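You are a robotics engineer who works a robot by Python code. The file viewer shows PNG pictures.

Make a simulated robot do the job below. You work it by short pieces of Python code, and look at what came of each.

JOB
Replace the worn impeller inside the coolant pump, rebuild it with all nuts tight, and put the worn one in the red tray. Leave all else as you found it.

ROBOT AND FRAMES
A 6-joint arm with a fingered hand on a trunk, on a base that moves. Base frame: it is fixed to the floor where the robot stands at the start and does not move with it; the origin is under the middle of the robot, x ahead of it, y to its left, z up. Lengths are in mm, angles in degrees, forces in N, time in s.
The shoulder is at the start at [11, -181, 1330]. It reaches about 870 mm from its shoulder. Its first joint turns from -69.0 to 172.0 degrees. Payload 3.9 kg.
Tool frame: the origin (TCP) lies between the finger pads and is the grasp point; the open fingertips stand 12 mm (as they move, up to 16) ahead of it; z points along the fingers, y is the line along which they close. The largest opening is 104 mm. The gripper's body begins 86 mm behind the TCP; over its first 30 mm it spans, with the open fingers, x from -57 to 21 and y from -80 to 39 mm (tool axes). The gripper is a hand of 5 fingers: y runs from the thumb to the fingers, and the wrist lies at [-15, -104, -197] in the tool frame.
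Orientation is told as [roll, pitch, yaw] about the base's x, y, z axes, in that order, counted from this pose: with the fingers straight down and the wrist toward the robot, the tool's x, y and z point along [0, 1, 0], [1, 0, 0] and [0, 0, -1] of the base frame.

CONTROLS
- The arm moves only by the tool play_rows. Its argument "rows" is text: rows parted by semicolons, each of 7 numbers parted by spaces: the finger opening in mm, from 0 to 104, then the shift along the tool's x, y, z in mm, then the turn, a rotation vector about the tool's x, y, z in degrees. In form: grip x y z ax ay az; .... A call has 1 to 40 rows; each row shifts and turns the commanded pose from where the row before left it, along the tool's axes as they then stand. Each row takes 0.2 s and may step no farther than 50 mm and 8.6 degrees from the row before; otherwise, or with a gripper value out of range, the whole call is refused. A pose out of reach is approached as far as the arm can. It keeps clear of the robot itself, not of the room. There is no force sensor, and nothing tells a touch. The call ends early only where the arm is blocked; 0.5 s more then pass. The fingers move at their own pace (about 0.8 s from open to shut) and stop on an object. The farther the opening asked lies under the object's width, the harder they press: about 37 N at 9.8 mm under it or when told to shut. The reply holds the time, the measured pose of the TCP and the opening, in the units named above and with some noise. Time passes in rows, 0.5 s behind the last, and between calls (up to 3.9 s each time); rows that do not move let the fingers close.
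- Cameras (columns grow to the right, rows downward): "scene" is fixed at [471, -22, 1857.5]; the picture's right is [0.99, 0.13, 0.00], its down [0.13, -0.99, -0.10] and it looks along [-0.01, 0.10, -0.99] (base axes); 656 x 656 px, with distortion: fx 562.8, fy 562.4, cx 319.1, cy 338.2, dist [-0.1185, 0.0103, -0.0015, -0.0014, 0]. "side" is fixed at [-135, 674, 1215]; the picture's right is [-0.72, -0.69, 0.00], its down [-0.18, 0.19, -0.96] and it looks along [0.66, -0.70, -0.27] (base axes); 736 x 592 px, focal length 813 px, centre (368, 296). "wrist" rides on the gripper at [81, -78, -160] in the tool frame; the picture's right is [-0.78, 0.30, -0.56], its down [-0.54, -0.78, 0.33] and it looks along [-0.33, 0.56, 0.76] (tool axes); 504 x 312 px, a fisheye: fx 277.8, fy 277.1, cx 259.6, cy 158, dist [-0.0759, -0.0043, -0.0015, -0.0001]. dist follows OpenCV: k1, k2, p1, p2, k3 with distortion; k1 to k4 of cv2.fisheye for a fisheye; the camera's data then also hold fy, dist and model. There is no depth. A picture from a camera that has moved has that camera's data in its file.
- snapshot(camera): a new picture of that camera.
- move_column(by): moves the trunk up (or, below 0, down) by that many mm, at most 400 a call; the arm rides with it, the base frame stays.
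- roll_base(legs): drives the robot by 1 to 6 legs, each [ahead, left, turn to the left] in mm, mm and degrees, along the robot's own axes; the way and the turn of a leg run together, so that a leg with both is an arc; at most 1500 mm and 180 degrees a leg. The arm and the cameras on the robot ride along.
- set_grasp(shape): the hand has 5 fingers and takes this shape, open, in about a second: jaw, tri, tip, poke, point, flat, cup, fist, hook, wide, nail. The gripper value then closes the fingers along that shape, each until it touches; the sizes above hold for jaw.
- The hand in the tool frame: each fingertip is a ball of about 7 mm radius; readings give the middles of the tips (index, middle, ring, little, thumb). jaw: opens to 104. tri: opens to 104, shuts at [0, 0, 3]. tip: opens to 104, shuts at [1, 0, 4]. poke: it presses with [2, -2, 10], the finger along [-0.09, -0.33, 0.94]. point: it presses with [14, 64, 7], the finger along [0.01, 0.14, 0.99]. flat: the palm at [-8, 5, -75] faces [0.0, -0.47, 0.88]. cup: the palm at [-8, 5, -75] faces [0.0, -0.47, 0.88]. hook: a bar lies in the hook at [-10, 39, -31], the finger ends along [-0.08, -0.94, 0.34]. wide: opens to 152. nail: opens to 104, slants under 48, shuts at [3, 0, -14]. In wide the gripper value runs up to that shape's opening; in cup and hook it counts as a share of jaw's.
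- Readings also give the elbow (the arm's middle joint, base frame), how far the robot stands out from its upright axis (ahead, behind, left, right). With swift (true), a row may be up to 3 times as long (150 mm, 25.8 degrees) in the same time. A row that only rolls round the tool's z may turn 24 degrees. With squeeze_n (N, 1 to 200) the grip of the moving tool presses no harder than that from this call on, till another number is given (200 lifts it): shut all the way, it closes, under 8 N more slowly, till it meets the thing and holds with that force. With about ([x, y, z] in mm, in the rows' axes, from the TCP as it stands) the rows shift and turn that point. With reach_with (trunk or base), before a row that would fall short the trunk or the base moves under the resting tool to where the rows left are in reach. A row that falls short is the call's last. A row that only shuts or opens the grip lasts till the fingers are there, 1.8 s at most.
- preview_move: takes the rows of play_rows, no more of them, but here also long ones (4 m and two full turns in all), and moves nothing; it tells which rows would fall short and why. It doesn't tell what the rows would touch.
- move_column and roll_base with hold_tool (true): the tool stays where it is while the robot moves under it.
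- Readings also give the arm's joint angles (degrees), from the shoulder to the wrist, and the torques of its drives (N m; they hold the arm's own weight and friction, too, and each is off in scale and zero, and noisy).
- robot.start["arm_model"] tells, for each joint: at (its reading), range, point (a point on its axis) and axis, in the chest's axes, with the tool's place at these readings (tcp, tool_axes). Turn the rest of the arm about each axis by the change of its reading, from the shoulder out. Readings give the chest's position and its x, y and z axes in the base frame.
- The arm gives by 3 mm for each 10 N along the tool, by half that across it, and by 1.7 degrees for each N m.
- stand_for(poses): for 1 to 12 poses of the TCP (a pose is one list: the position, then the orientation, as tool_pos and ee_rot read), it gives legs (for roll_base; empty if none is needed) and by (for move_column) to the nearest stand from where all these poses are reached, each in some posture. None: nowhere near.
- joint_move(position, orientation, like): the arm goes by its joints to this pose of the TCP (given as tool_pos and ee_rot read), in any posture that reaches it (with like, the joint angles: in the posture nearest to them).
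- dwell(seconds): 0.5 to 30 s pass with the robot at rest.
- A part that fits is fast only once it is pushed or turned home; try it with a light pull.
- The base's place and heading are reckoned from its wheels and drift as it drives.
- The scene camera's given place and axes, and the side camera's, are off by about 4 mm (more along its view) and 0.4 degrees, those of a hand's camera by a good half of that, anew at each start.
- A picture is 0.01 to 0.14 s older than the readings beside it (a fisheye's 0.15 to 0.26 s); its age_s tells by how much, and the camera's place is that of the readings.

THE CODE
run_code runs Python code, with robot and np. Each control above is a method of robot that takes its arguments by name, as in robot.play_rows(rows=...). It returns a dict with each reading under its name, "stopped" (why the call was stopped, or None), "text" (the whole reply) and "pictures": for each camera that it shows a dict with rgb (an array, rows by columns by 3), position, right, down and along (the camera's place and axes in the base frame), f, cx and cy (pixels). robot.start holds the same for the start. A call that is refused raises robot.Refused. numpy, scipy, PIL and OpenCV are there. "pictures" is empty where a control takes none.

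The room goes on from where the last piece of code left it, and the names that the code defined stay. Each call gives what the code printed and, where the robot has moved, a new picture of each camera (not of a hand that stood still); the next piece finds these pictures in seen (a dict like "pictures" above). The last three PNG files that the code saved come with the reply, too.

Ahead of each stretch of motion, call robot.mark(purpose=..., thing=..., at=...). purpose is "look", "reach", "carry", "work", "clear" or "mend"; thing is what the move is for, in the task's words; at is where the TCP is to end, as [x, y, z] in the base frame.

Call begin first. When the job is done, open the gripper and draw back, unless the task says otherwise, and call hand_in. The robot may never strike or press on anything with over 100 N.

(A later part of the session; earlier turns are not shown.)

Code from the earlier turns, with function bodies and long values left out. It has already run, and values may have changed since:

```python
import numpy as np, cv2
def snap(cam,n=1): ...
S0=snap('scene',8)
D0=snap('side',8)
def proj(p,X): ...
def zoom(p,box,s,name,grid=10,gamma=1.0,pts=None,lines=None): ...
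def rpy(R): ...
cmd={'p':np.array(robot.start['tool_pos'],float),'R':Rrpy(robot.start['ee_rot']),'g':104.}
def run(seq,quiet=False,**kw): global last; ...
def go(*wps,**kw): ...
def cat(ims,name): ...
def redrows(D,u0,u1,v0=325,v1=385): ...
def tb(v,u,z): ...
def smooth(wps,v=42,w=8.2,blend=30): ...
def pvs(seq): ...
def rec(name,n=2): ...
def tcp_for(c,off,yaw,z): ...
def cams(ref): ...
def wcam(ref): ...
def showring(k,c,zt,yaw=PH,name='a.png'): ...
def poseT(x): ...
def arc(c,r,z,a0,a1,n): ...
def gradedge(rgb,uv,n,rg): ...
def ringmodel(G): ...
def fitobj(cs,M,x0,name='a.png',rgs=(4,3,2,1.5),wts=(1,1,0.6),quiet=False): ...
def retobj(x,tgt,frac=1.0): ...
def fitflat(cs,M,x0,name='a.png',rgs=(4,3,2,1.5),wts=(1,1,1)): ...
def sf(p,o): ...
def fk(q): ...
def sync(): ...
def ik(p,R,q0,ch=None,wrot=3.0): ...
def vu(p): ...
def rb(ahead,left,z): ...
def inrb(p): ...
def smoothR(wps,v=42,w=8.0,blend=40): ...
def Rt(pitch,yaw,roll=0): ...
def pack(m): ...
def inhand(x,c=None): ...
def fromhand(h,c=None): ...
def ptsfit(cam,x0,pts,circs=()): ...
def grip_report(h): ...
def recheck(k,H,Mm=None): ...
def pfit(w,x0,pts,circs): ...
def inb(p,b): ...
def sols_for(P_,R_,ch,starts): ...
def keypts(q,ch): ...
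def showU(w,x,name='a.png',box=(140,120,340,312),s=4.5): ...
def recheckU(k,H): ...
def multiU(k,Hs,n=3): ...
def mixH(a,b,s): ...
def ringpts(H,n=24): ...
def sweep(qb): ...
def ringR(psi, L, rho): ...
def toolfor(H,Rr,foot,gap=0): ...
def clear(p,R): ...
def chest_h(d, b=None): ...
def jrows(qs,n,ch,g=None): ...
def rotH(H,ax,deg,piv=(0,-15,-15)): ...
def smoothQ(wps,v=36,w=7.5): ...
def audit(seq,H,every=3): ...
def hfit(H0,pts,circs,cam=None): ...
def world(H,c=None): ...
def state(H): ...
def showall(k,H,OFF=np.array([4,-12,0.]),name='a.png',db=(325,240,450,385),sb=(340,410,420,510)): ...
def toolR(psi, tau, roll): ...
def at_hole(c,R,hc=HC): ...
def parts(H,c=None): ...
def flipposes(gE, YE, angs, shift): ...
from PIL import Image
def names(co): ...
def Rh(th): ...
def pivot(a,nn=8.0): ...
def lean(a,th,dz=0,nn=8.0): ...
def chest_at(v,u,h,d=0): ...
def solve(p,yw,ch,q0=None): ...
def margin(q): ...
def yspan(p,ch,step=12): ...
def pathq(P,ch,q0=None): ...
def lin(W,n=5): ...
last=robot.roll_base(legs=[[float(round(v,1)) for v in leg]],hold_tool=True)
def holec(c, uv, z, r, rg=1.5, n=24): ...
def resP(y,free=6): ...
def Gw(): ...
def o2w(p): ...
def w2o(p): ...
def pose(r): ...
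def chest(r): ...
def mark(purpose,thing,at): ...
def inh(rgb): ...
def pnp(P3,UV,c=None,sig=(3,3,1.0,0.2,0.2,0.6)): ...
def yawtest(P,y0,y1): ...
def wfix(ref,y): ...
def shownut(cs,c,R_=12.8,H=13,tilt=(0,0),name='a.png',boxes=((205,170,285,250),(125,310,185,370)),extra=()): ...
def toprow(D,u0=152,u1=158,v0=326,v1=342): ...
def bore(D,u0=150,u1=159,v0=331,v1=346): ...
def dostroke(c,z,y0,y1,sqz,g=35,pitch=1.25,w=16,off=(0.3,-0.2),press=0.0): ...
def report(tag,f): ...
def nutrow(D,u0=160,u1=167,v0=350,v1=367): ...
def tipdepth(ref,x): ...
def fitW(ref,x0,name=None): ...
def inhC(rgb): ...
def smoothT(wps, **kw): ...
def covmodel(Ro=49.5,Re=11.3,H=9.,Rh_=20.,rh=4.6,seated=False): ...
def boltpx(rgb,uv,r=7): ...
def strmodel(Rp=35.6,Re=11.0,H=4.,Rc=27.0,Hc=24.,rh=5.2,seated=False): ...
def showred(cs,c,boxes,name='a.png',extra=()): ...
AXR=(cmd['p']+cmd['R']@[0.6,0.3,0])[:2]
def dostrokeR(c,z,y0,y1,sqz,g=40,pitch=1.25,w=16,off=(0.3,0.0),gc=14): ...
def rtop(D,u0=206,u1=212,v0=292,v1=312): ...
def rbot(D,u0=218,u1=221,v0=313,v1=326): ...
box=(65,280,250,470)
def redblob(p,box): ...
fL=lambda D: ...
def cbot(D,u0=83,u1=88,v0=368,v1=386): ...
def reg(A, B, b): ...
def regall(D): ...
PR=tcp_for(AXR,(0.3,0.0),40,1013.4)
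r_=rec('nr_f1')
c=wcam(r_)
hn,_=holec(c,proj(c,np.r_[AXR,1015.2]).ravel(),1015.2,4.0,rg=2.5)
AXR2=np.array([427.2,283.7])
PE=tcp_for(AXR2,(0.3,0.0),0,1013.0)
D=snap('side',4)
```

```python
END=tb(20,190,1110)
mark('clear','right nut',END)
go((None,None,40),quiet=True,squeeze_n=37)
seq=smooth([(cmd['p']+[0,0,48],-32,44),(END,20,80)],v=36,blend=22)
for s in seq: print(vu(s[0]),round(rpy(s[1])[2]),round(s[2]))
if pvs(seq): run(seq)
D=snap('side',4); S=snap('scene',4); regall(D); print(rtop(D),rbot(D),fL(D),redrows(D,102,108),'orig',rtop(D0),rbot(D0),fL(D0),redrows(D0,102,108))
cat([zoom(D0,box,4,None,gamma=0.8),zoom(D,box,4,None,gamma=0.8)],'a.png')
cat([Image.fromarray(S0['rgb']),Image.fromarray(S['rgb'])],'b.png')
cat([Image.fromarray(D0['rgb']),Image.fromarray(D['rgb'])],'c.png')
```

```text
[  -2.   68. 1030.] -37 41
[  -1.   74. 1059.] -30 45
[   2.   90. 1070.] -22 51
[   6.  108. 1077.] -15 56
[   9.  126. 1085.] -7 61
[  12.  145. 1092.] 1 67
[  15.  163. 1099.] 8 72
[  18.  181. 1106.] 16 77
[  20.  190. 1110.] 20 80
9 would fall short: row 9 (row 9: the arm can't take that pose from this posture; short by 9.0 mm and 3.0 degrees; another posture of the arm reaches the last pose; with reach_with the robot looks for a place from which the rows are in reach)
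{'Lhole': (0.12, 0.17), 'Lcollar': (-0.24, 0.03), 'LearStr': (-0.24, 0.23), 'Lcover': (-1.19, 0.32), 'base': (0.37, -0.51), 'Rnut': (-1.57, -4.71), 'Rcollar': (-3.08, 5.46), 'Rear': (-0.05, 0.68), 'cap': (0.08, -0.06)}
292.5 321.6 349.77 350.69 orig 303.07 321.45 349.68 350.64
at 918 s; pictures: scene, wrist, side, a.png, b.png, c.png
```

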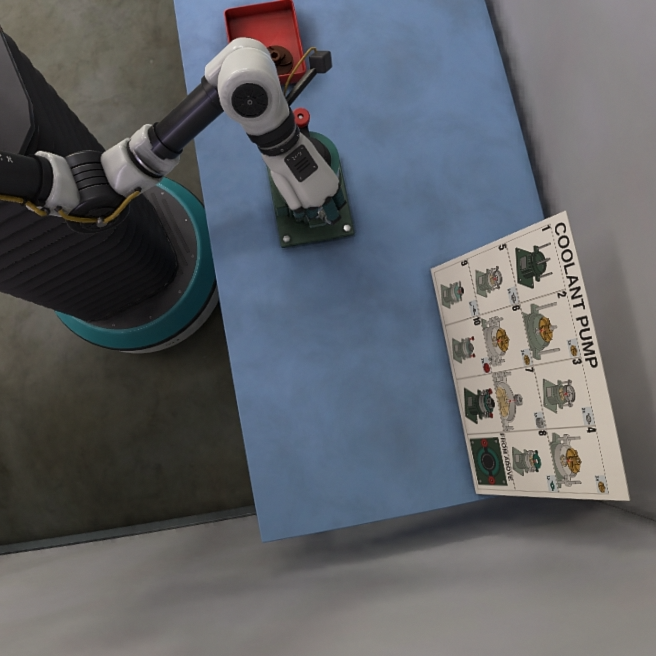

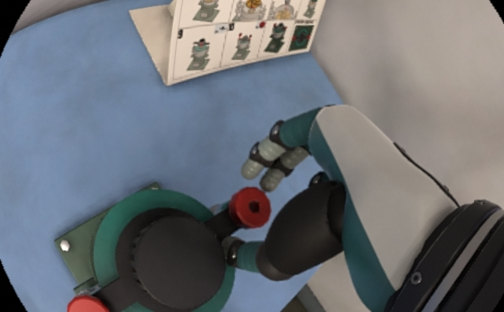

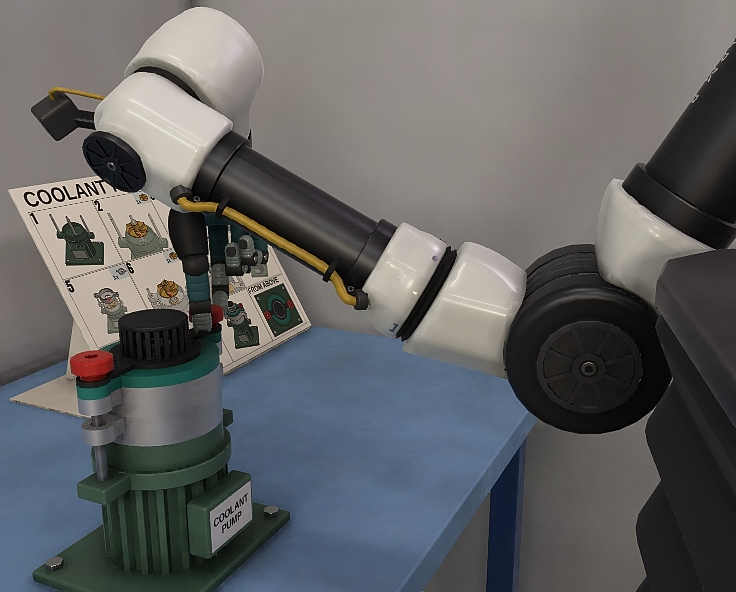

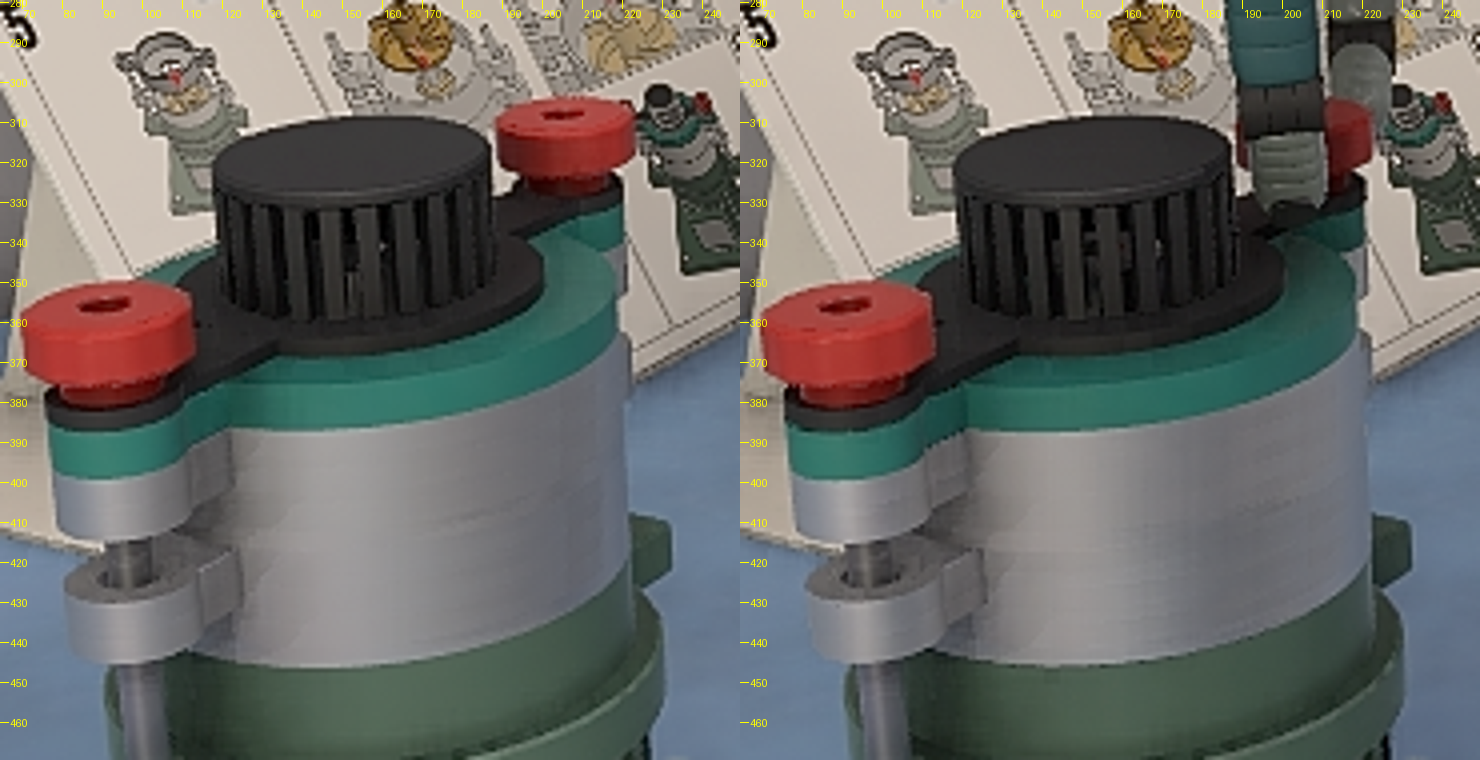

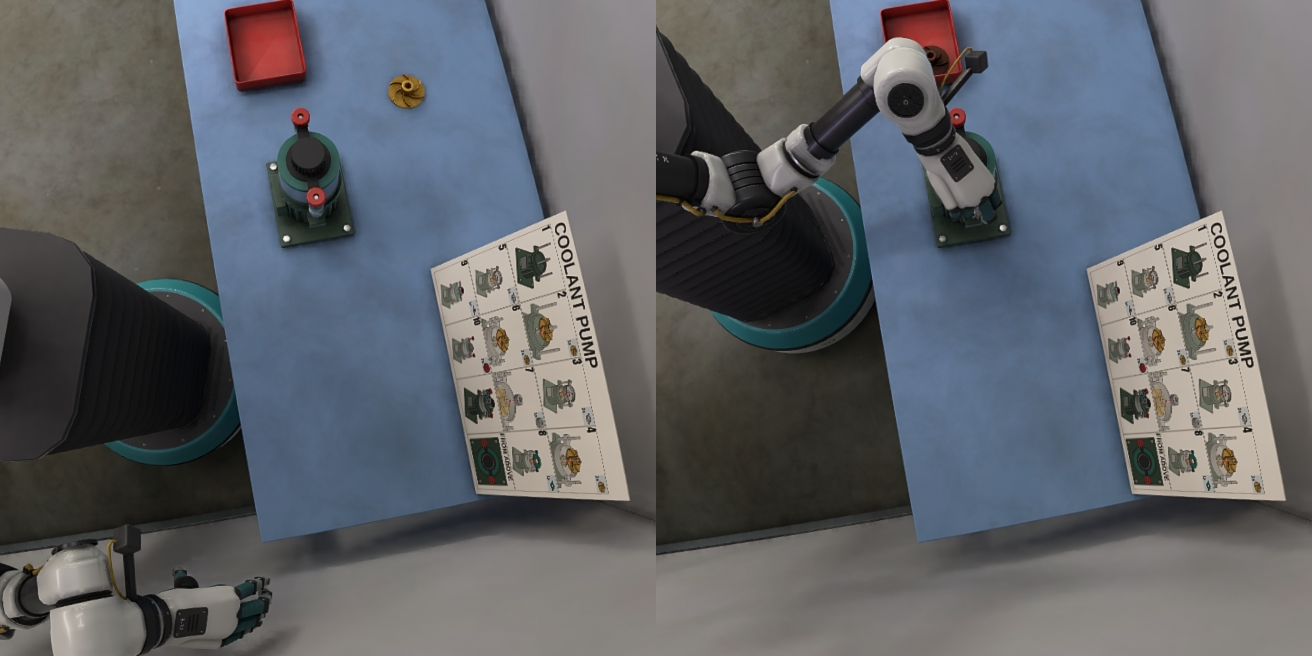

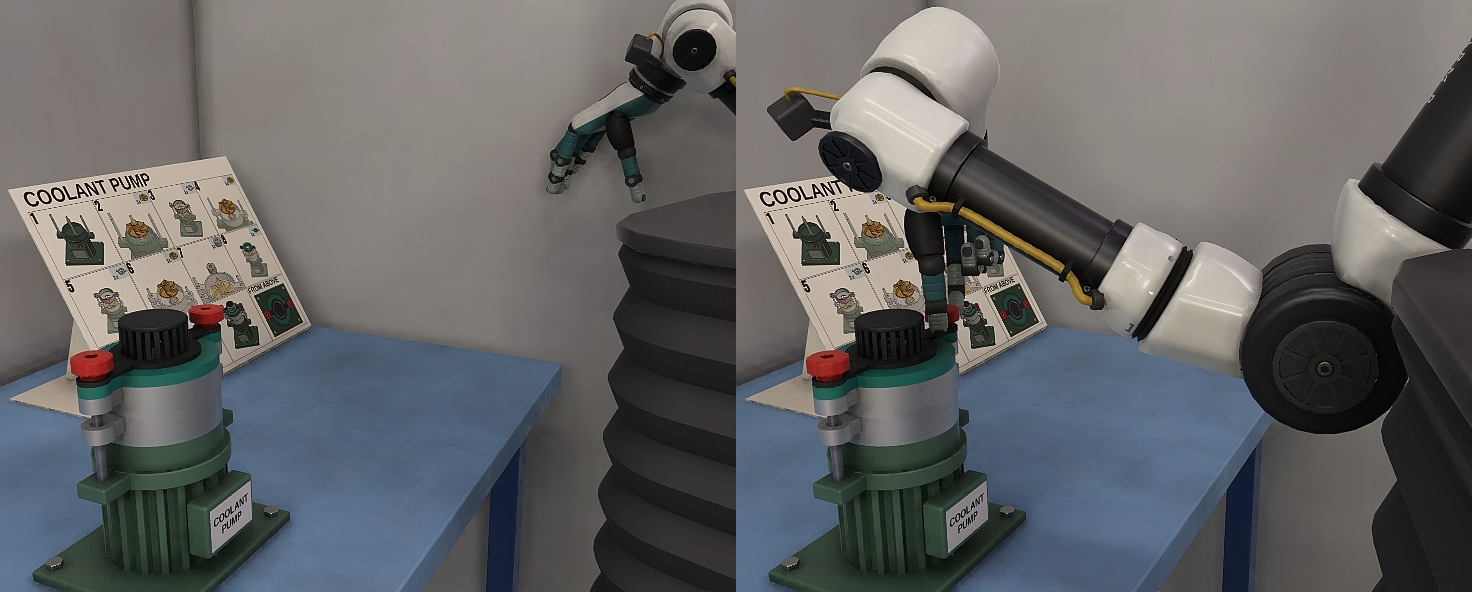

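```python
for END,yw in [(tb(35,190,1075),20),(tb(40,180,1060),20),(tb(50,170,1060),10)]:
    seq=smooth([(cmd['p']+[0,0,44],-32,44),(END,yw,80)],v=36,blend=20)
    if pvs(seq): break
else: raise RuntimeError('no path')
mark('clear','right nut',END)
run(seq)
D=snap('side',4); S=snap('scene',4); regall(D); print(rtop(D),rbot(D),fL(D),redrows(D,102,108),'orig',rtop(D0),rbot(D0),fL(D0),redrows(D0,102,108))
cat([zoom(D0,box,4,None,gamma=0.8),zoom(D,box,4,None,gamma=0.8)],'a.png')
cat([zoom(S0,(210,0,440,260),3,None,gamma=0.8),zoom(S,(210,0,440,260),3,None,gamma=0.8)],'b.png')
```

```text
9 every row is in reach
t 920.6 pos [ 499.56  176.76 1076.2 ] err [-1.23 -2.47  1.2 ] rot [0.1, -0.4, 19.8] rerr [ 0.23 -0.34 -0.65] w 79.2 chestz 1351.0 stop None
{'Lhole': (0.1, 0.19), 'Lcollar': (-0.25, 0.02), 'LearStr': (-0.24, 0.21), 'Lcover': (-1.17, 0.32), 'base': (0.38, -0.51), 'Rnut': (-0.05, 0.09), 'Rcollar': (0.47, 0.02), 'Rear': (0.12, 0.35), 'cap': (0.04, -0.07)}
303.58 321.61 349.77 350.67 orig 303.07 321.45 349.68 350.64
at 921 s; pictures: scene, wrist, side, a.png, b.png
```

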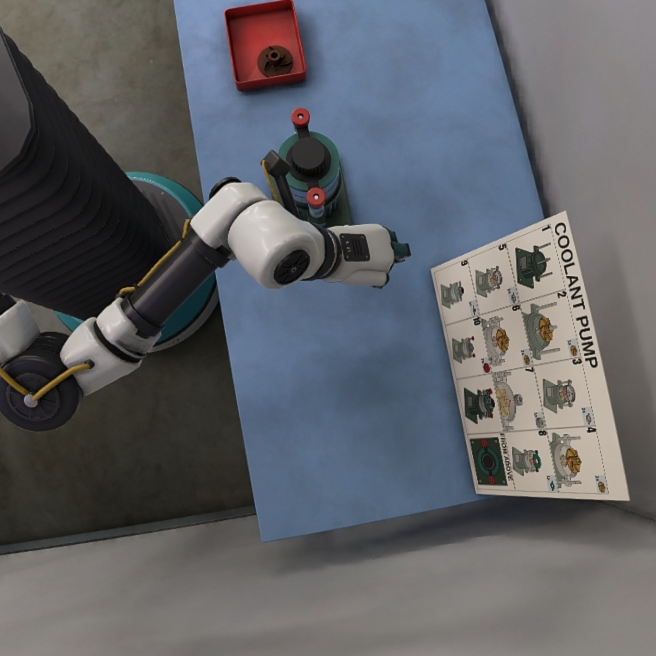

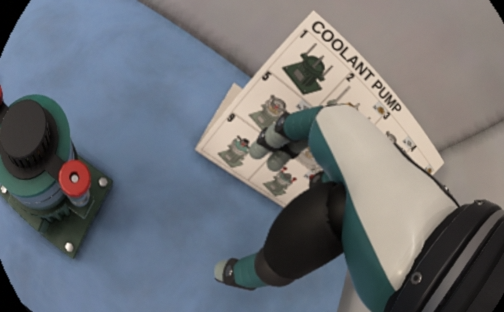

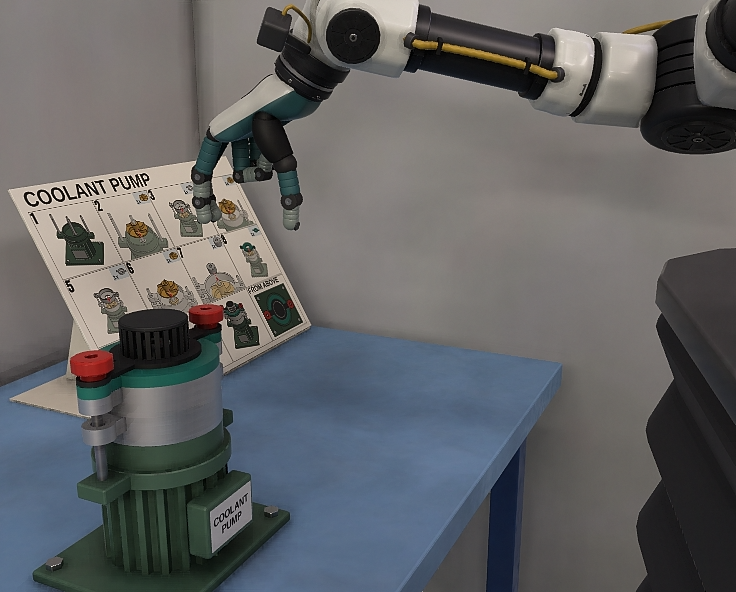

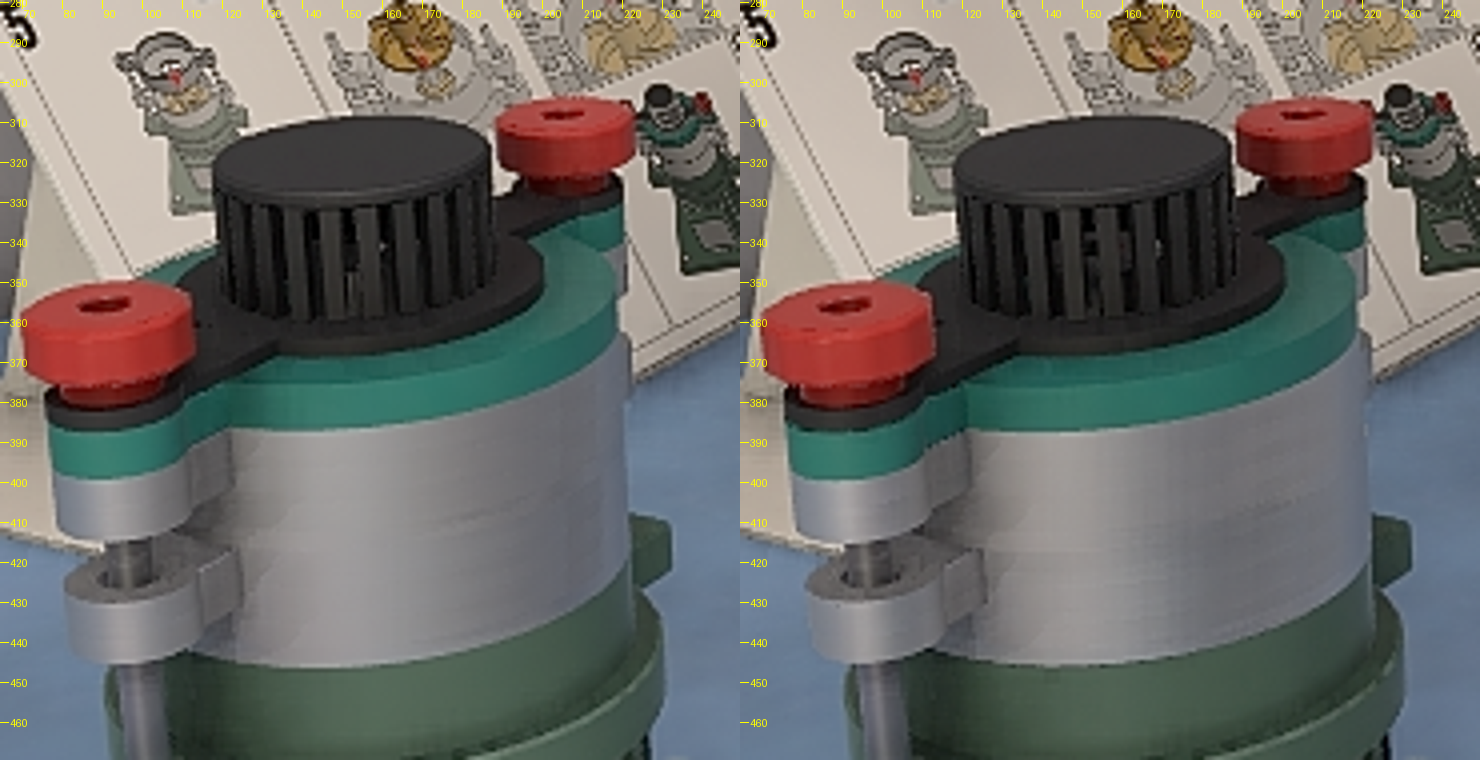

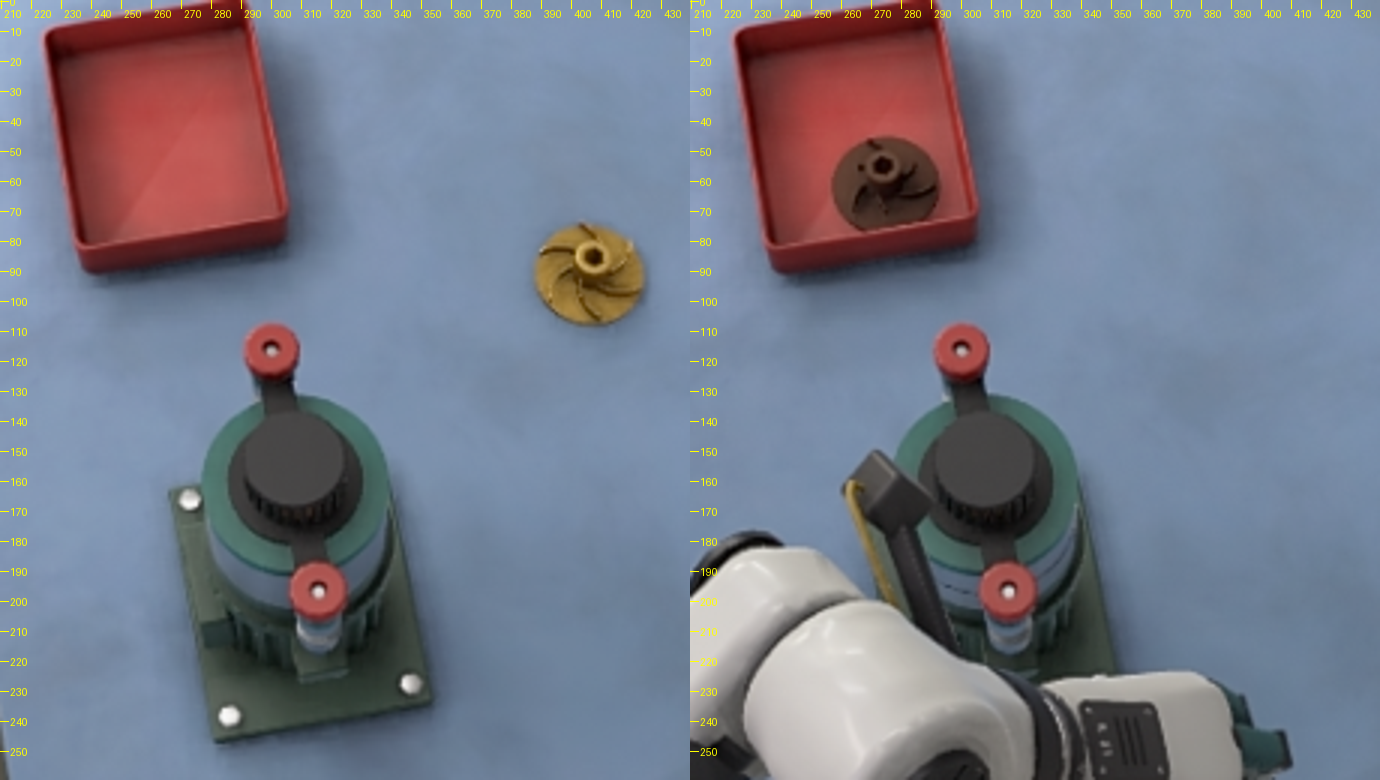

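Request:
hand_in()

```text
Handed in.
```

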